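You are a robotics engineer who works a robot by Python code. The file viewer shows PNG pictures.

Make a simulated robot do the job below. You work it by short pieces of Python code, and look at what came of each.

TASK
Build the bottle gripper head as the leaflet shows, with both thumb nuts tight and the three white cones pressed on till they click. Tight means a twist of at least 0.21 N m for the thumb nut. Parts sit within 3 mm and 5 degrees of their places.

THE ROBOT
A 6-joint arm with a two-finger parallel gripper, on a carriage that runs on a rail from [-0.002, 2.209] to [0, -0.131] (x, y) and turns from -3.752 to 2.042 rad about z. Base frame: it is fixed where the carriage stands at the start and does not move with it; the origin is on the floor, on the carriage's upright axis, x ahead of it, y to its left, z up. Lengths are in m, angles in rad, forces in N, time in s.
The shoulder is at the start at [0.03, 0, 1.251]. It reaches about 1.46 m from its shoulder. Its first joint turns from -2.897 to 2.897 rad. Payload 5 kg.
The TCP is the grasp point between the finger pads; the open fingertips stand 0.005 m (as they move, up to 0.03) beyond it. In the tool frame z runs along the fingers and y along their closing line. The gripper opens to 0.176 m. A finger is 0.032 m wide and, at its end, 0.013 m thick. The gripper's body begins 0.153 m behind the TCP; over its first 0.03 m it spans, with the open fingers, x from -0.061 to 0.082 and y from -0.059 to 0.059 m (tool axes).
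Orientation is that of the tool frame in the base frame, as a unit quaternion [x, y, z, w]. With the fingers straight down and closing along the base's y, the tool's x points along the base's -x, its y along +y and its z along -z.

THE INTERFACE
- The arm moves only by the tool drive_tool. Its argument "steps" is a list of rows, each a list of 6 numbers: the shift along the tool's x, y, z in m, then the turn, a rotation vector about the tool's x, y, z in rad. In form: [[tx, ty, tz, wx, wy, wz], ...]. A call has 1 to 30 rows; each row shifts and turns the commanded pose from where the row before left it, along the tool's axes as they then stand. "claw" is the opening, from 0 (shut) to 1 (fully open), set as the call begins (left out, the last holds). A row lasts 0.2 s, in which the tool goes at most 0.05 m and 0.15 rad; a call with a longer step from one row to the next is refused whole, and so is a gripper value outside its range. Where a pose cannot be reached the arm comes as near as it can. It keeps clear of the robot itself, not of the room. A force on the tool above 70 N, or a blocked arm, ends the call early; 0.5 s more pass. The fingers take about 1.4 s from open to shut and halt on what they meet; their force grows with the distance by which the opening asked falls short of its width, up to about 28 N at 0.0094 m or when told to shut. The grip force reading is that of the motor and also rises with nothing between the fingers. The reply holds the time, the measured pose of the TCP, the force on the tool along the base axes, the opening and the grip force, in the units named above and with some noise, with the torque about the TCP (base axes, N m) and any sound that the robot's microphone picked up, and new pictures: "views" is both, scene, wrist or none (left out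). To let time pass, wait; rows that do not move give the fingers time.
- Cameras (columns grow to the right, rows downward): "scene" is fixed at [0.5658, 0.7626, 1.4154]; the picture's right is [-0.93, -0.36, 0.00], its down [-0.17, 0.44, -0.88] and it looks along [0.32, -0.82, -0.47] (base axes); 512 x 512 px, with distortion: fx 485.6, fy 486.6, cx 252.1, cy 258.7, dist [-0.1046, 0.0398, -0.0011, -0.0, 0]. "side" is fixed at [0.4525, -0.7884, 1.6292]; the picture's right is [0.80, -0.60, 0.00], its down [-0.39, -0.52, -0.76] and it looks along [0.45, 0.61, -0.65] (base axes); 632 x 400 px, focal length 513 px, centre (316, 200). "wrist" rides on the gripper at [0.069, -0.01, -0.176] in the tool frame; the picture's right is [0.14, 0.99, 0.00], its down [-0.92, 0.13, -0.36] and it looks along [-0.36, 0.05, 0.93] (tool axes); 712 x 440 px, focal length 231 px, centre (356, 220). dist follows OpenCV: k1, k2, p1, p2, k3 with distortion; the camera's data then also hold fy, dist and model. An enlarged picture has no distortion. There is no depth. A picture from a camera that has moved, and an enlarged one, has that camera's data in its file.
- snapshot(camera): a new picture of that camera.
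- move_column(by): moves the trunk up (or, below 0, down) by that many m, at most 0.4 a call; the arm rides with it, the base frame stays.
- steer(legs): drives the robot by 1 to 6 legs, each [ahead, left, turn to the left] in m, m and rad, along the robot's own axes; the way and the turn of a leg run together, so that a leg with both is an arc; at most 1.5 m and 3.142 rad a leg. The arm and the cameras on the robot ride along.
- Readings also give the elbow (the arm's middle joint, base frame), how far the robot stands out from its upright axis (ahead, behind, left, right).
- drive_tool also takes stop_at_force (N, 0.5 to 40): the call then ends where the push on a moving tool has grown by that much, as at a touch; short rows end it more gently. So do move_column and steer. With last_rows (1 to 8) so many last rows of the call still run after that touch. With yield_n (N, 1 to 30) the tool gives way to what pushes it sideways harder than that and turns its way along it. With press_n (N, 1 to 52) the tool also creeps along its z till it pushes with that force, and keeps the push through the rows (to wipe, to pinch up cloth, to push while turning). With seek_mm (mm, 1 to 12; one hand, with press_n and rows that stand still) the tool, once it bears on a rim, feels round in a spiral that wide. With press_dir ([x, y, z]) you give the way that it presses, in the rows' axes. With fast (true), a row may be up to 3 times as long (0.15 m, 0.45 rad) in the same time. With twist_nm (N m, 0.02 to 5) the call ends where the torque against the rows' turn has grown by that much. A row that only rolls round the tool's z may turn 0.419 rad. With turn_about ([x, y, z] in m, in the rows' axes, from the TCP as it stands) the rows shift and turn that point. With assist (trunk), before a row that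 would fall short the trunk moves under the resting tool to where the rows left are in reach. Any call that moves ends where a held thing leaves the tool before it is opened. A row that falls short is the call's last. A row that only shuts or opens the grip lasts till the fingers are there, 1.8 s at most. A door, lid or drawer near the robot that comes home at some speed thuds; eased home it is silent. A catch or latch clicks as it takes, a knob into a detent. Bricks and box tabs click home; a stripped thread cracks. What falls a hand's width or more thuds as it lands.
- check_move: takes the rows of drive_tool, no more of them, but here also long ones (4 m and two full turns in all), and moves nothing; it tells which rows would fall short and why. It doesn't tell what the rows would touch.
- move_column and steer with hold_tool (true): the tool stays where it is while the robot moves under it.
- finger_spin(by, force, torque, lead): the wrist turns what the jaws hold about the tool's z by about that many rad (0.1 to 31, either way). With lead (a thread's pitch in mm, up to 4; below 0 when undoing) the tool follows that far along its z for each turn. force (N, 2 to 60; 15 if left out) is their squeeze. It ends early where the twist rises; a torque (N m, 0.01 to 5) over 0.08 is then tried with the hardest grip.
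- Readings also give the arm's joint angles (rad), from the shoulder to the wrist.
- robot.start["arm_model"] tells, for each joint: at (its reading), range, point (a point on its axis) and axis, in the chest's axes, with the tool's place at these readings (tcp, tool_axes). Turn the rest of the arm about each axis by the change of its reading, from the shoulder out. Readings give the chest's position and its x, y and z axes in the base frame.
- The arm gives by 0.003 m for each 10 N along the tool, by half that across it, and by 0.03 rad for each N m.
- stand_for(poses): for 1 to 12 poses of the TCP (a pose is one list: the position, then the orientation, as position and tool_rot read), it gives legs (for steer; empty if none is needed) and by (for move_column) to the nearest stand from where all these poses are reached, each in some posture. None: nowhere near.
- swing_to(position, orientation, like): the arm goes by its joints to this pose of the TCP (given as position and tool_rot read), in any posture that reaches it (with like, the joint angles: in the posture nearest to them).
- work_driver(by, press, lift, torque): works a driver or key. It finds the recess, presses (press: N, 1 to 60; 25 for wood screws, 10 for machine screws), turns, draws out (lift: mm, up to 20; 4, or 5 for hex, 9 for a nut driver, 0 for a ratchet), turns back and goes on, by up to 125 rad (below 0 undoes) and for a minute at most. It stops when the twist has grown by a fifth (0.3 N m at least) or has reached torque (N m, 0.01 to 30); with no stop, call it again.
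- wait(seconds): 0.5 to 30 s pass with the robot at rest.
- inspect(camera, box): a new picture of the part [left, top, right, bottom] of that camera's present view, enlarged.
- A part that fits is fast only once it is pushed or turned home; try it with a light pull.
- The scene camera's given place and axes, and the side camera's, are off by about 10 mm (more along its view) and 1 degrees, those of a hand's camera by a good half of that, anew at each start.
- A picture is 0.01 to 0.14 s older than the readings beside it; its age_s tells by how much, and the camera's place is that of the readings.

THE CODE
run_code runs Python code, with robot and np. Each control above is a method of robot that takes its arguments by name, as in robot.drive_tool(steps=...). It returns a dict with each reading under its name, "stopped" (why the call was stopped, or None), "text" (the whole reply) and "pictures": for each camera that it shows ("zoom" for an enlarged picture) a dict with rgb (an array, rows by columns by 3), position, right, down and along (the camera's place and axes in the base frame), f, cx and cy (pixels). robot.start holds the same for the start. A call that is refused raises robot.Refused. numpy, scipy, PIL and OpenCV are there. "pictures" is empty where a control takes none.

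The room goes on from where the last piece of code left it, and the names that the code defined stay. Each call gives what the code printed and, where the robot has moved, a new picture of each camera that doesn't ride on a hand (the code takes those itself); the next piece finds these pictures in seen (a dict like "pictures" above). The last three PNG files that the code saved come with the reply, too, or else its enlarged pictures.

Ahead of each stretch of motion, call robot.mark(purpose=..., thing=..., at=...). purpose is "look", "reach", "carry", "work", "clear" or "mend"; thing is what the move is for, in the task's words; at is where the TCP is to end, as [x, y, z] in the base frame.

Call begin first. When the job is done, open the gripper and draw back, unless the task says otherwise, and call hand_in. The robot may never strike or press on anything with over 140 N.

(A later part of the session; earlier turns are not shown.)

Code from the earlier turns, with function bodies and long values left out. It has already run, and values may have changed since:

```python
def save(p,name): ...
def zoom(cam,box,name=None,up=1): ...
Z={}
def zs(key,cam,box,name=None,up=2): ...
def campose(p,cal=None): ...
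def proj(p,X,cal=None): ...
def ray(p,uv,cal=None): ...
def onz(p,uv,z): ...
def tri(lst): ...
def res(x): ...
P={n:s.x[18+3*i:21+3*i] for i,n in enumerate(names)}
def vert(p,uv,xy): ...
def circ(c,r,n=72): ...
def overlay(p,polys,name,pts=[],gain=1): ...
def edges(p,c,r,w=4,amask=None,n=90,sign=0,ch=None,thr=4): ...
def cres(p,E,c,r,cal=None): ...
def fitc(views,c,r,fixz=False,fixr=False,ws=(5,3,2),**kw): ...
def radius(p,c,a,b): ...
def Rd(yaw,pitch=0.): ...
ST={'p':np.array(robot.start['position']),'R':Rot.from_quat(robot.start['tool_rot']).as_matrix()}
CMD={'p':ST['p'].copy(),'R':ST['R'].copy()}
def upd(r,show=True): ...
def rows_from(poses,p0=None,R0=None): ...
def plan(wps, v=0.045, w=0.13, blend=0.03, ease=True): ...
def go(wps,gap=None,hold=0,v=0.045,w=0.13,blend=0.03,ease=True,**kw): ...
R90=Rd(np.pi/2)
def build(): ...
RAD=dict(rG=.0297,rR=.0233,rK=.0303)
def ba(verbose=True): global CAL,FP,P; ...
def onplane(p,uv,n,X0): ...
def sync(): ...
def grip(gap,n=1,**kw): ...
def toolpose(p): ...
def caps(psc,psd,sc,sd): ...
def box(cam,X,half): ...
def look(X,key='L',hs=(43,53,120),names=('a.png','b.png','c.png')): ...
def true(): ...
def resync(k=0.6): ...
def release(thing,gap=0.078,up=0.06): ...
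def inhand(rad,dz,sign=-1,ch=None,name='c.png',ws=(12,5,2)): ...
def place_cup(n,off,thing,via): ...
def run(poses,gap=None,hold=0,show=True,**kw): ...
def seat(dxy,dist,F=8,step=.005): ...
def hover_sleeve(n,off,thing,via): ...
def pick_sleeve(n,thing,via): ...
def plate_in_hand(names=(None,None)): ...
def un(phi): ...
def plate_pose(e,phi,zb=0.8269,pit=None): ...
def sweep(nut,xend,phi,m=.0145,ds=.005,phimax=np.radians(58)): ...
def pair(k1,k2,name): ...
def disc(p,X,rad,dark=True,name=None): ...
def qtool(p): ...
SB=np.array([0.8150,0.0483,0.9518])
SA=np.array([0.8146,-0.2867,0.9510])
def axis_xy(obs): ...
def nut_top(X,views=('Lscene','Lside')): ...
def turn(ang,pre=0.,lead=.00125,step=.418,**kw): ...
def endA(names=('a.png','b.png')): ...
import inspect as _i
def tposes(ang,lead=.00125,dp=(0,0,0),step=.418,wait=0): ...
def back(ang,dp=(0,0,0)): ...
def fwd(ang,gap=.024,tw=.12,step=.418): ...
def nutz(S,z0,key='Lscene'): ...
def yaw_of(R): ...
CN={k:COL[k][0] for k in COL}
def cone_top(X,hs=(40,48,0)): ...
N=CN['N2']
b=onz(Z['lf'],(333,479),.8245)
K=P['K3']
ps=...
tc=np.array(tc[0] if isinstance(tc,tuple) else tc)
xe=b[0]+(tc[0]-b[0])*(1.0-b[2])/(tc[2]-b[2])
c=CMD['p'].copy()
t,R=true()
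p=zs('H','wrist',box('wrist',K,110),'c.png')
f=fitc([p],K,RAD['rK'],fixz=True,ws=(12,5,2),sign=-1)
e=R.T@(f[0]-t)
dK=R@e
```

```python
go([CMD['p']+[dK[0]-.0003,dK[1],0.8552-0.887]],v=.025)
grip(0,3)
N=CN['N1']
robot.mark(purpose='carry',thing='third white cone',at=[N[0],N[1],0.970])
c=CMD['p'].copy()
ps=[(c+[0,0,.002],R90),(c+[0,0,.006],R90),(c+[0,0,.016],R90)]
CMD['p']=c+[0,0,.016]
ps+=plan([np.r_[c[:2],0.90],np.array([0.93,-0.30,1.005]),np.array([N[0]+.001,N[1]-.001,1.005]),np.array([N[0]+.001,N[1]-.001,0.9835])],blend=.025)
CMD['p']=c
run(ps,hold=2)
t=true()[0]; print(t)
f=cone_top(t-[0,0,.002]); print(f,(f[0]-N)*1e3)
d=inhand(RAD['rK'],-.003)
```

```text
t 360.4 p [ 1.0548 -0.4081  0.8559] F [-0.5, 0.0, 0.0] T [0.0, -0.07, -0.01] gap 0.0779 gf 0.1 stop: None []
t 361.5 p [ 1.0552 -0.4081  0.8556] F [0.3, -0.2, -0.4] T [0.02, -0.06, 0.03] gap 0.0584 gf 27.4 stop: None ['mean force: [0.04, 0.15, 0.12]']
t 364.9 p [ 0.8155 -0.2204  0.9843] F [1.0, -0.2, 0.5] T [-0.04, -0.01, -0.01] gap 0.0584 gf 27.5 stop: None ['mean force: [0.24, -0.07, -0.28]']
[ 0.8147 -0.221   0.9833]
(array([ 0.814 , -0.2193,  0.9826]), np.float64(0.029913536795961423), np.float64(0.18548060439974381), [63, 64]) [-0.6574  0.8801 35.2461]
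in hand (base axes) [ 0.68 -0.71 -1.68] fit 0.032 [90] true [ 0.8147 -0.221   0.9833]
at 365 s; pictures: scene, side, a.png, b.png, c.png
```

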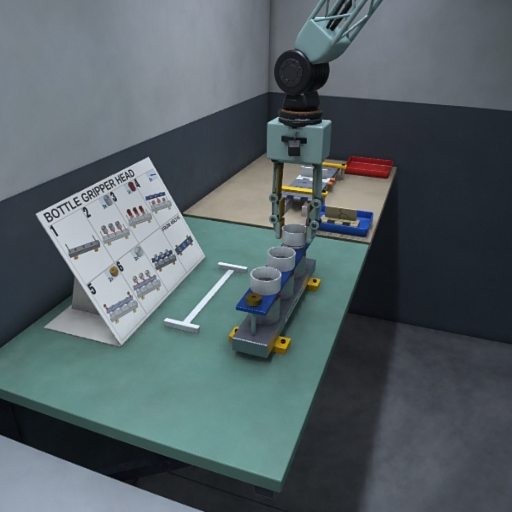

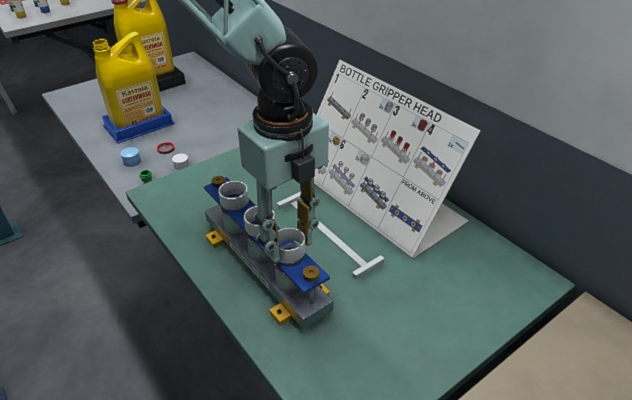

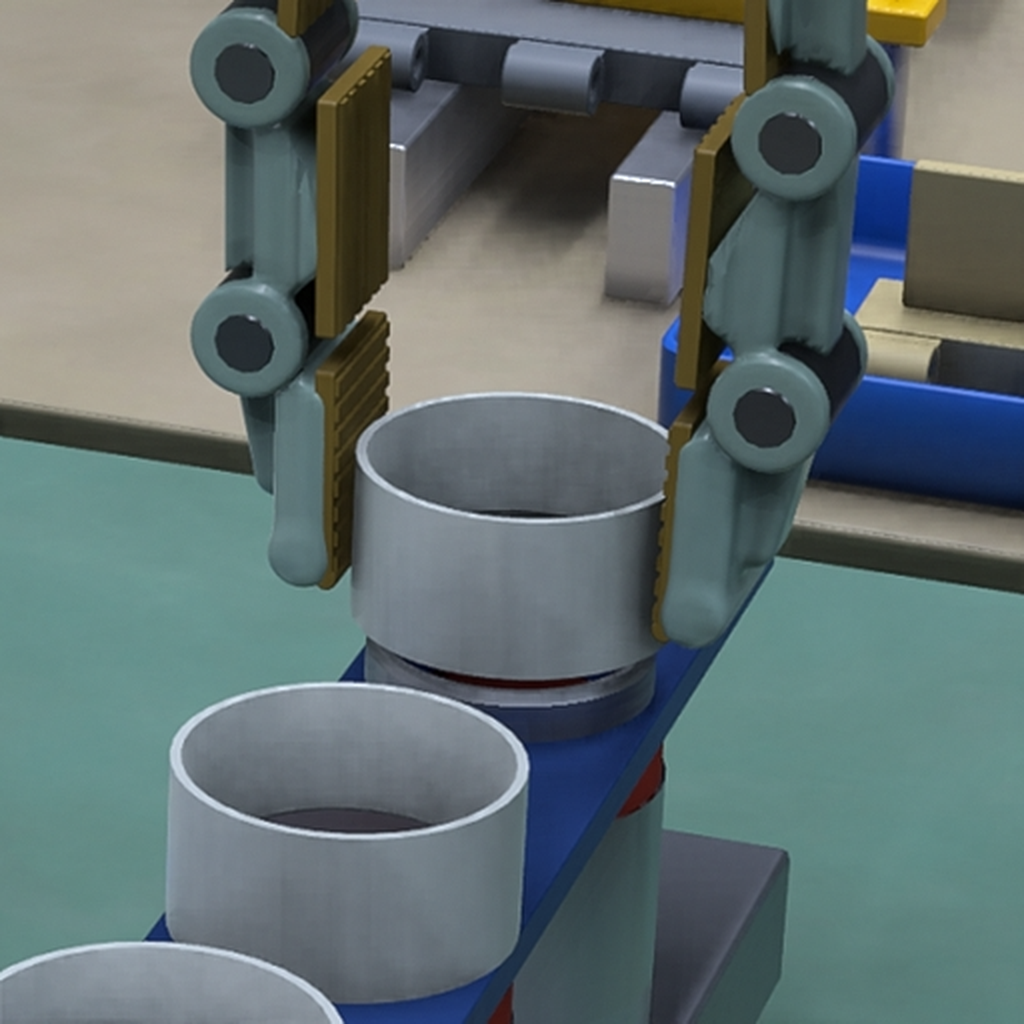

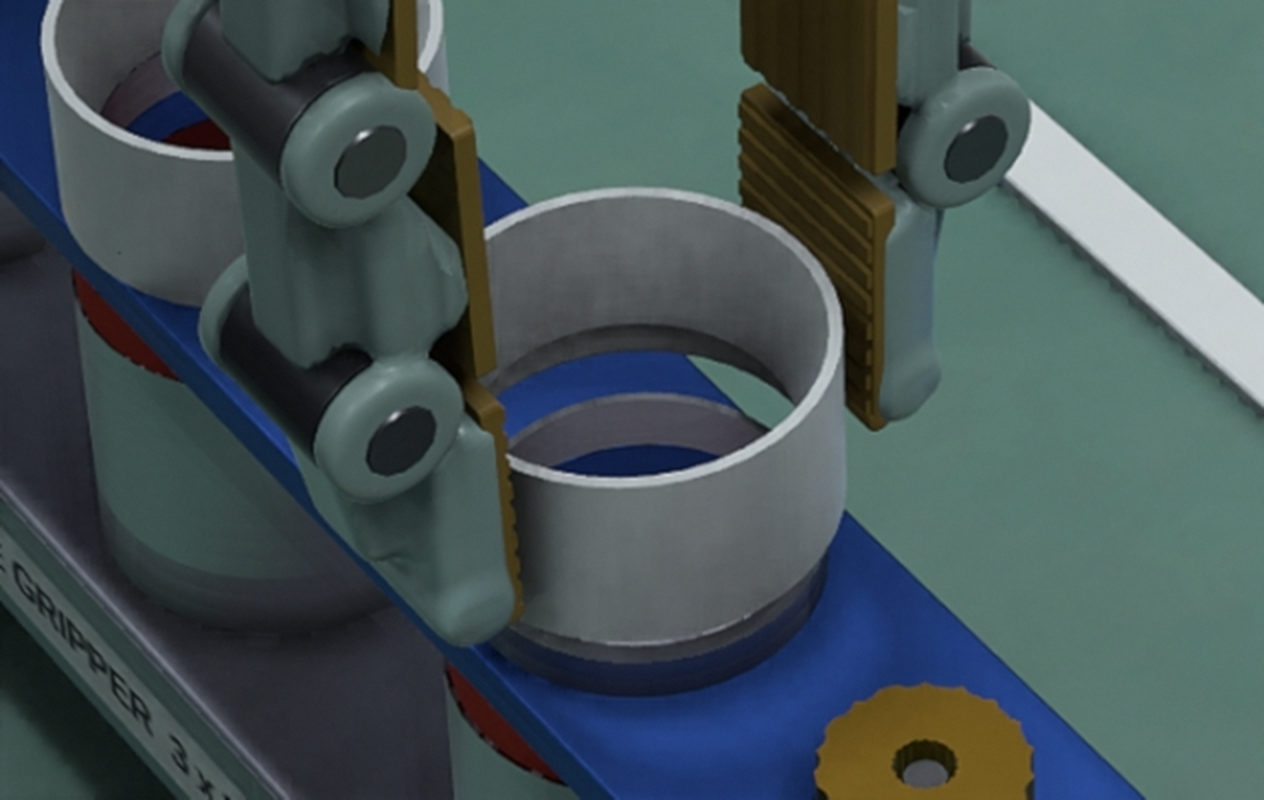

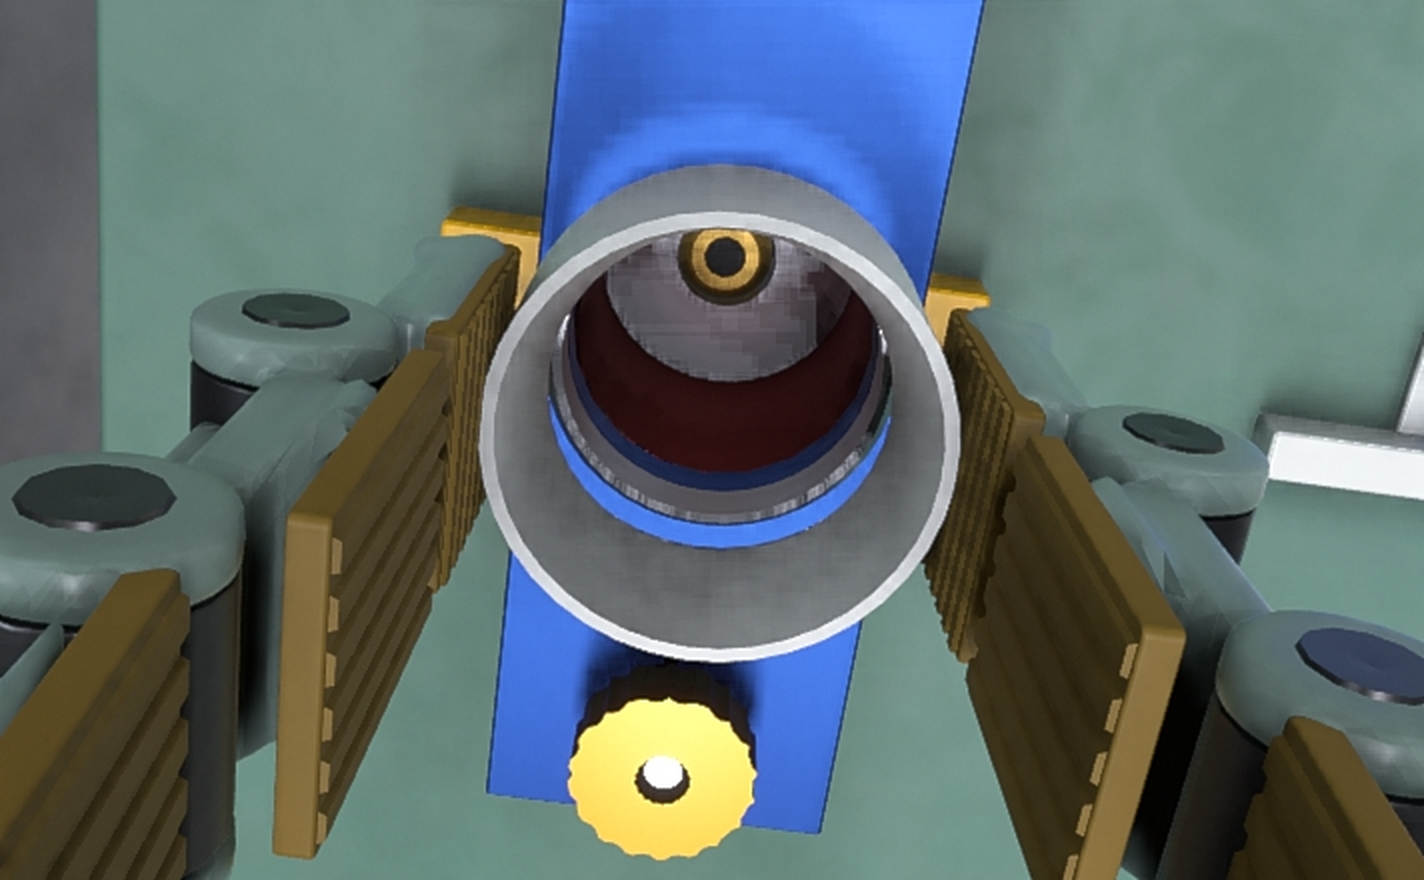

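```python
robot.mark(purpose='work',thing='third white cone',at=[N[0],N[1],0.969])
a=CMD['p']+[.0001,-.0005,0]
r=run([(a-[0,0,z],R90) for z in (.002,.0045,.007,.0095,.012,.0145,.017,.0195,.021)],stop_at_force=9)
t=true()[0]; print(t,CMD['p'])
f=cone_top(np.r_[N[:2],.9685]); print(f,(f[0]-N)*1e3)
if 'snap' in r['text'] and r['stopped']:
    CMD['p'][2]=(t[2]+ST['p'][2])/2; c=CMD['p'].copy()
    run([(c+[0,0,.0011],R90)],hold=3)
    f=cone_top(np.r_[N[:2],.9685]); print(f,(f[0]-N)*1e3)
```

```text
t 367.2 p [ 0.8153 -0.2214  0.9704] F [0.1, 0.7, 0.3] T [0.01, 0.02, -0.03] gap 0.0584 gf 27.3 stop: stopped in row 9: the force on the tool changed by as much as was asked; the commanded pose now lies on the row's line, as far along as the tool got ['heard: snap']
[ 0.815  -0.2199  0.9693] [ 0.8158 -0.2217  0.9625]
(array([ 0.8143, -0.2203,  0.9686]), np.float64(0.02991353522482482), np.float64(0.1451419868548423), [69, 63]) [-0.4026 -0.0928 21.2534]
t 368.1 p [ 0.8153 -0.2214  0.9704] F [0.2, -0.7, -3.1] T [-0.01, -0.01, -0.07] gap 0.0584 gf 27.8 stop: None ['mean force: [-0.12, 0.32, -2.33]']
(array([ 0.8142, -0.2203,  0.9686]), np.float64(0.029913535459799166), np.float64(0.16576525865315794), [71, 63]) [-0.4054 -0.0886 21.2414]
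at 368 s; pictures: scene, side, a.png, b.png
```

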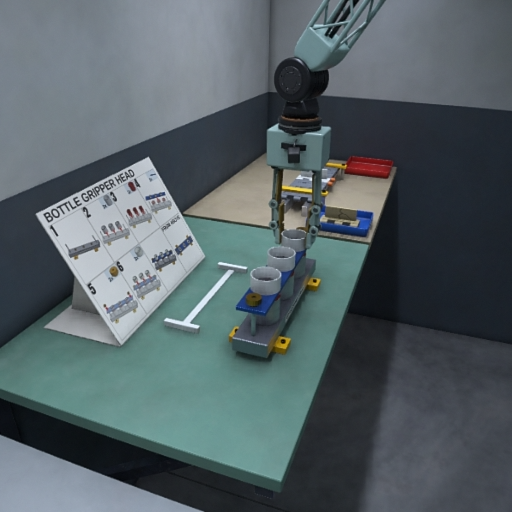

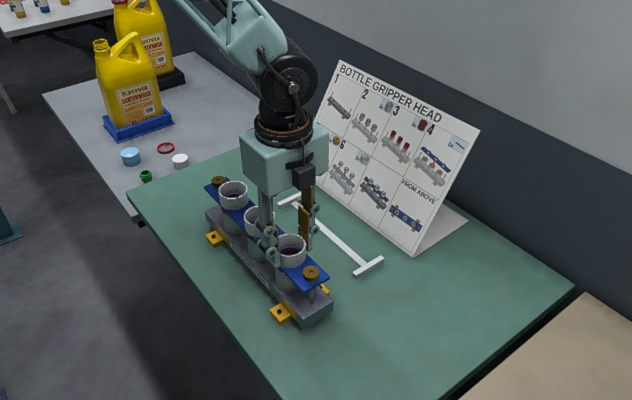

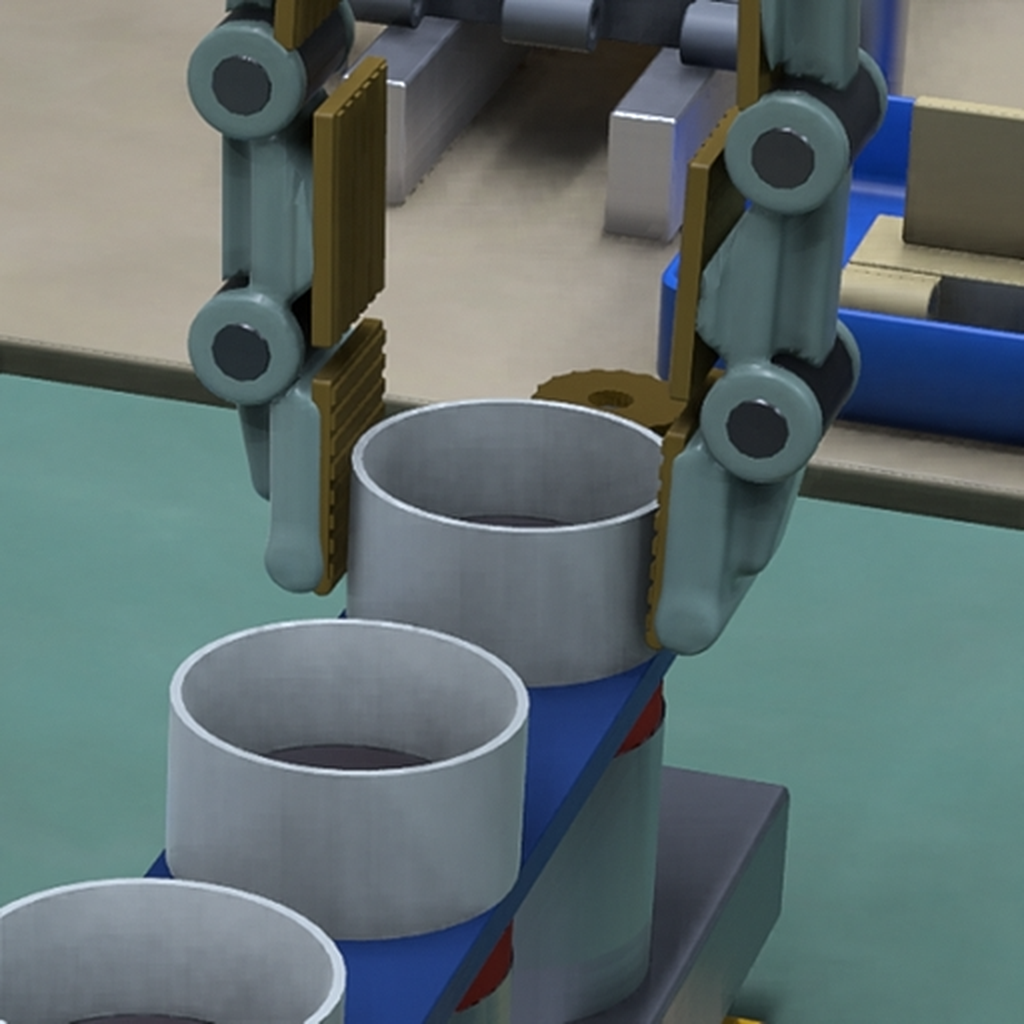

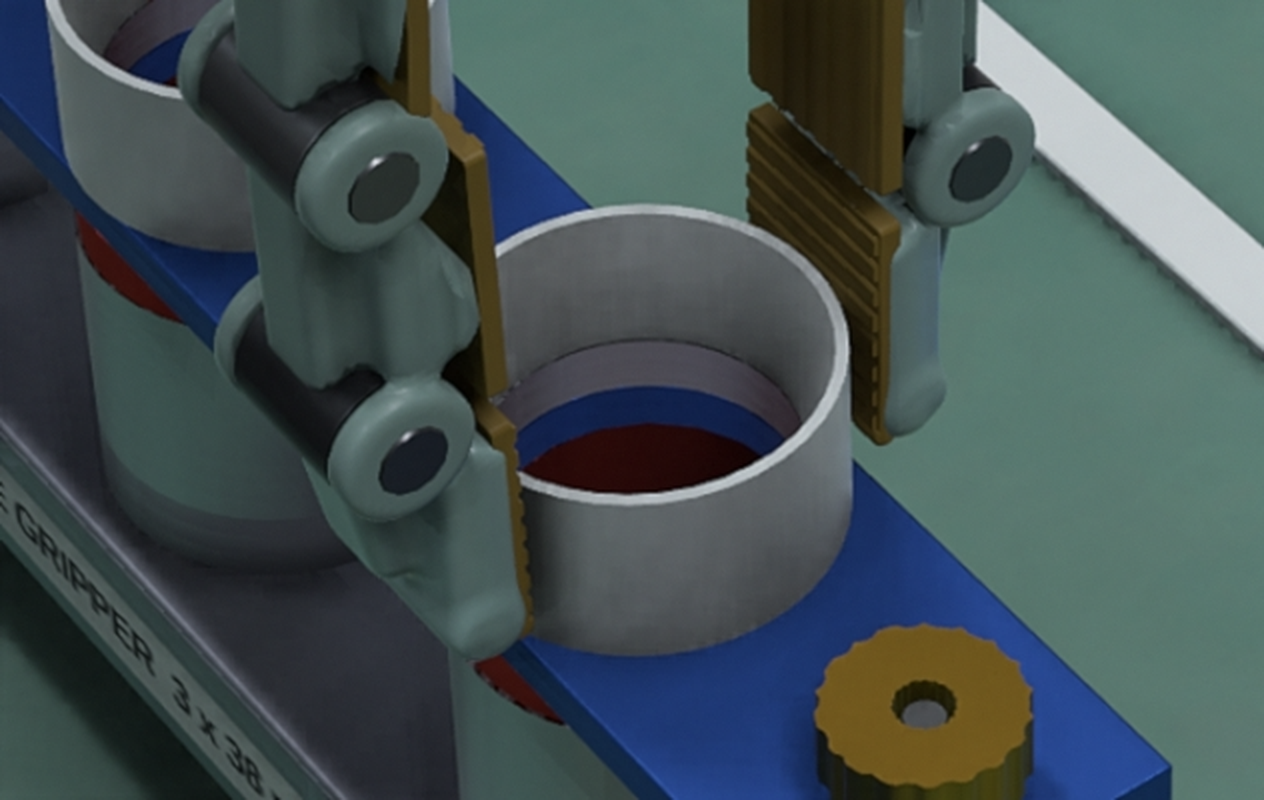

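```python
robot.mark(purpose='clear',thing='third white cone',at=[0.70,-0.22,1.13])
run([(CMD['p']-[0,0,.0005],R90)],gap=.085,hold=1)
c=CMD['p'].copy()
go([np.r_[c[:2],1.04],np.array([0.70,c[1],1.13])],hold=1)
look(np.array([.8147,-.12,.92]),hs=(80,110,0))
zs('wf','wrist',[0,0,712,440],'c.png')
for k in ('N1','N2','N3'):
    X=np.r_[CN[k][:2],.969]; vs=[zs(k+c_,c_,box(c_,X,h)) for c_,h in (('scene',34),('side',42))]
    f=fitc(vs,X,RAD['rK'],fixr=True,ws=(6,4,2),sign=-1); print(k,f,(f[0]-CN[k])*1e3,'vs nipple',(f[0][:2]-P[k][:2])*1e3)
for S,z in ((SA,.954),(SB,.9552)):
    look(S+[0,0,.004],hs=(30,40,0),names=('x.png','y.png','z.png')); print(nut_top(np.r_[S[:2],z]))
look(np.array([.8147,-.12,.92]),hs=(80,110,0)); zs('wf','wrist',[0,0,712,440],'c.png');
```

```text
t 369.1 p [ 0.8155 -0.2215  0.9708] F [0.3, -0.6, -0.5] T [-0.02, 0.0, 0.02] gap 0.0845 gf 0.1 stop: None []
t 371.1 p [ 0.7005 -0.2203  1.1288] F [0.4, -0.3, 0.1] T [0.0, 0.04, -0.02] gap 0.0845 gf 0.1 stop: None []
N1 (array([ 0.8148, -0.2205,  0.9685]), np.float64(0.02991352579317405), np.float64(0.15536497604576316), [58, 66]) [ 0.126  -0.3058 21.221 ] vs nipple [ 0.2299 -0.4348]
N2 (array([ 0.8149, -0.1192,  0.9691]), np.float64(0.02991352937135222), np.float64(0.09151026100047074), [44, 59]) [ 0.1638 -0.3516 21.3334] vs nipple [ 0.239  -0.5243]
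N3 (array([ 0.8152, -0.0174,  0.9691]), np.float64(0.029913532041729283), np.float64(0.13280176894833218), [54, 68]) [ 0.35    0.1733 20.8854] vs nipple [ 0.3857 -0.1565]
(array([ 0.8146, -0.2868,  0.9539]), np.float64(0.004300007810091635), np.float64(0.0337957772827014), [74, 90])
(array([0.8149, 0.0487, 0.9555]), np.float64(0.004299997366080139), np.float64(0.03257855686689907), [90, 90])
at 371 s; pictures: scene, side, a.png, b.png, c.png
```

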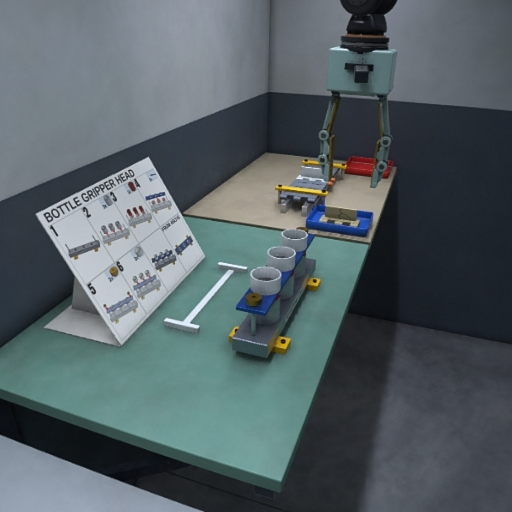

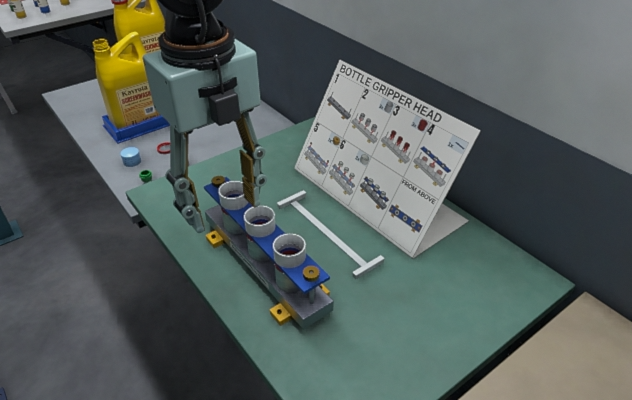

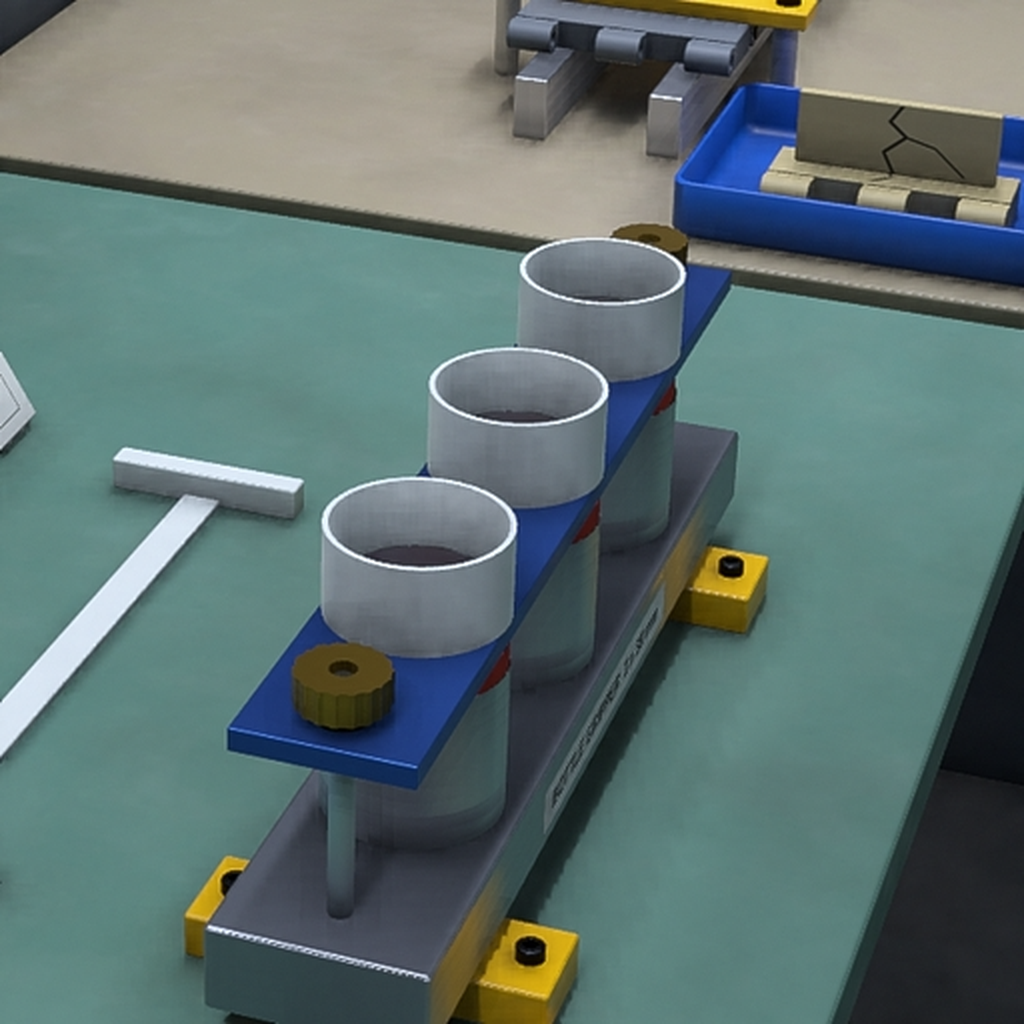

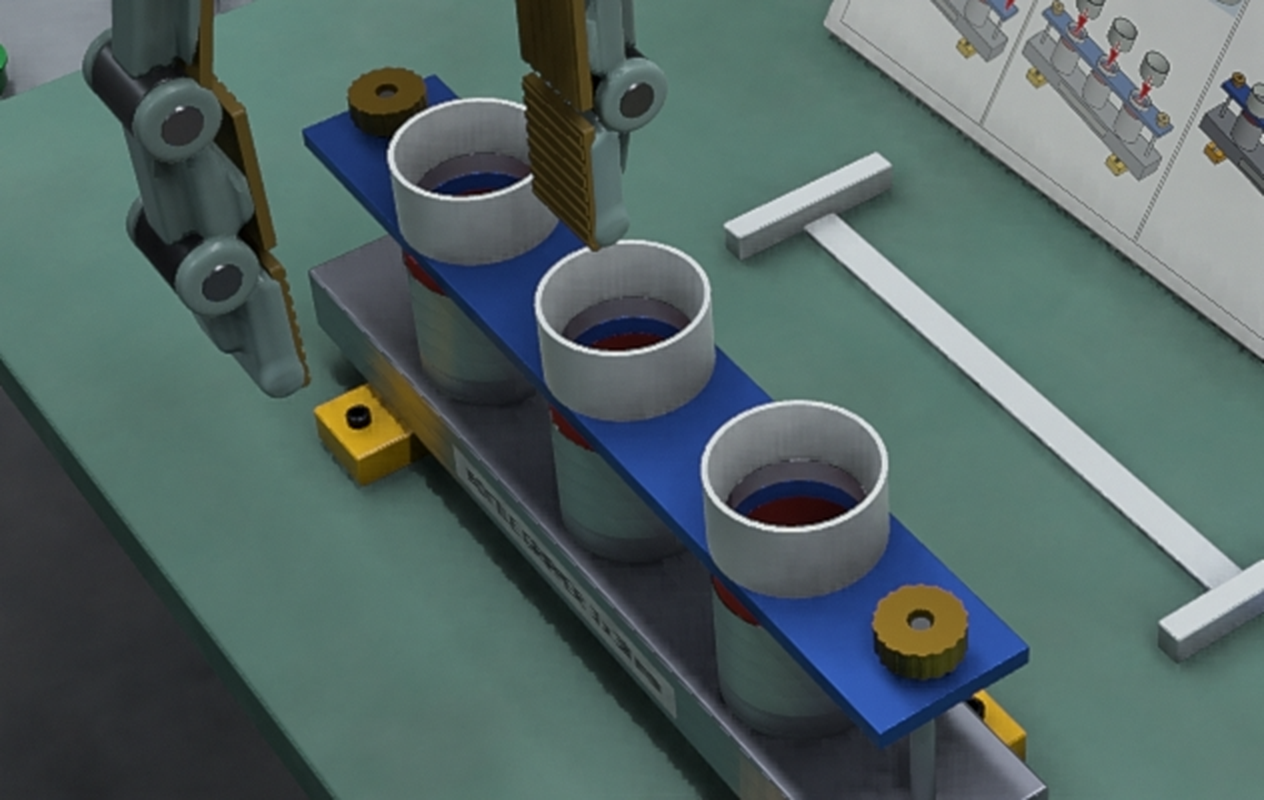

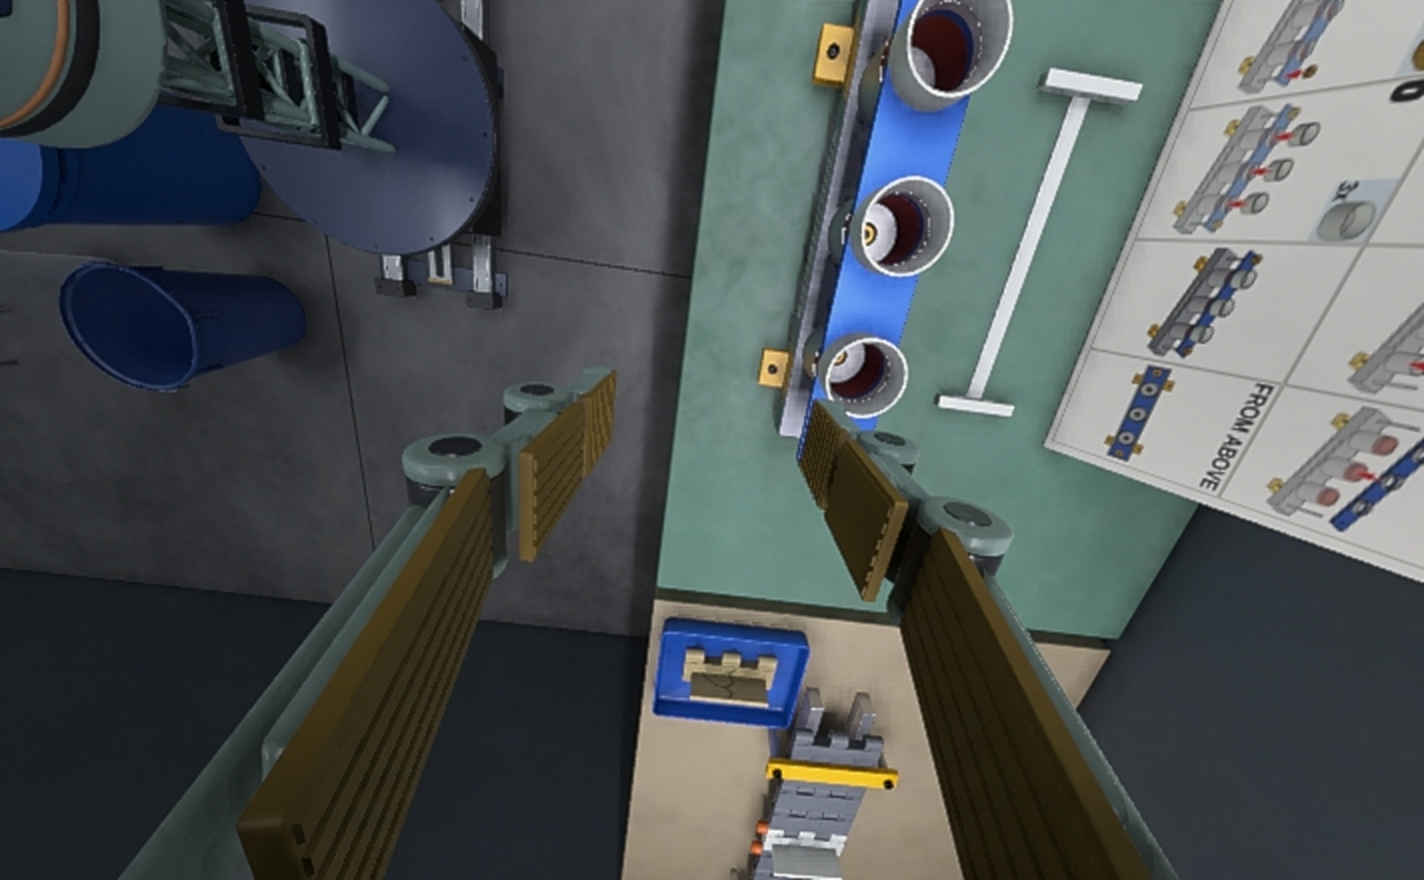

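Request:
hand_in()

```text
Handed in.
```

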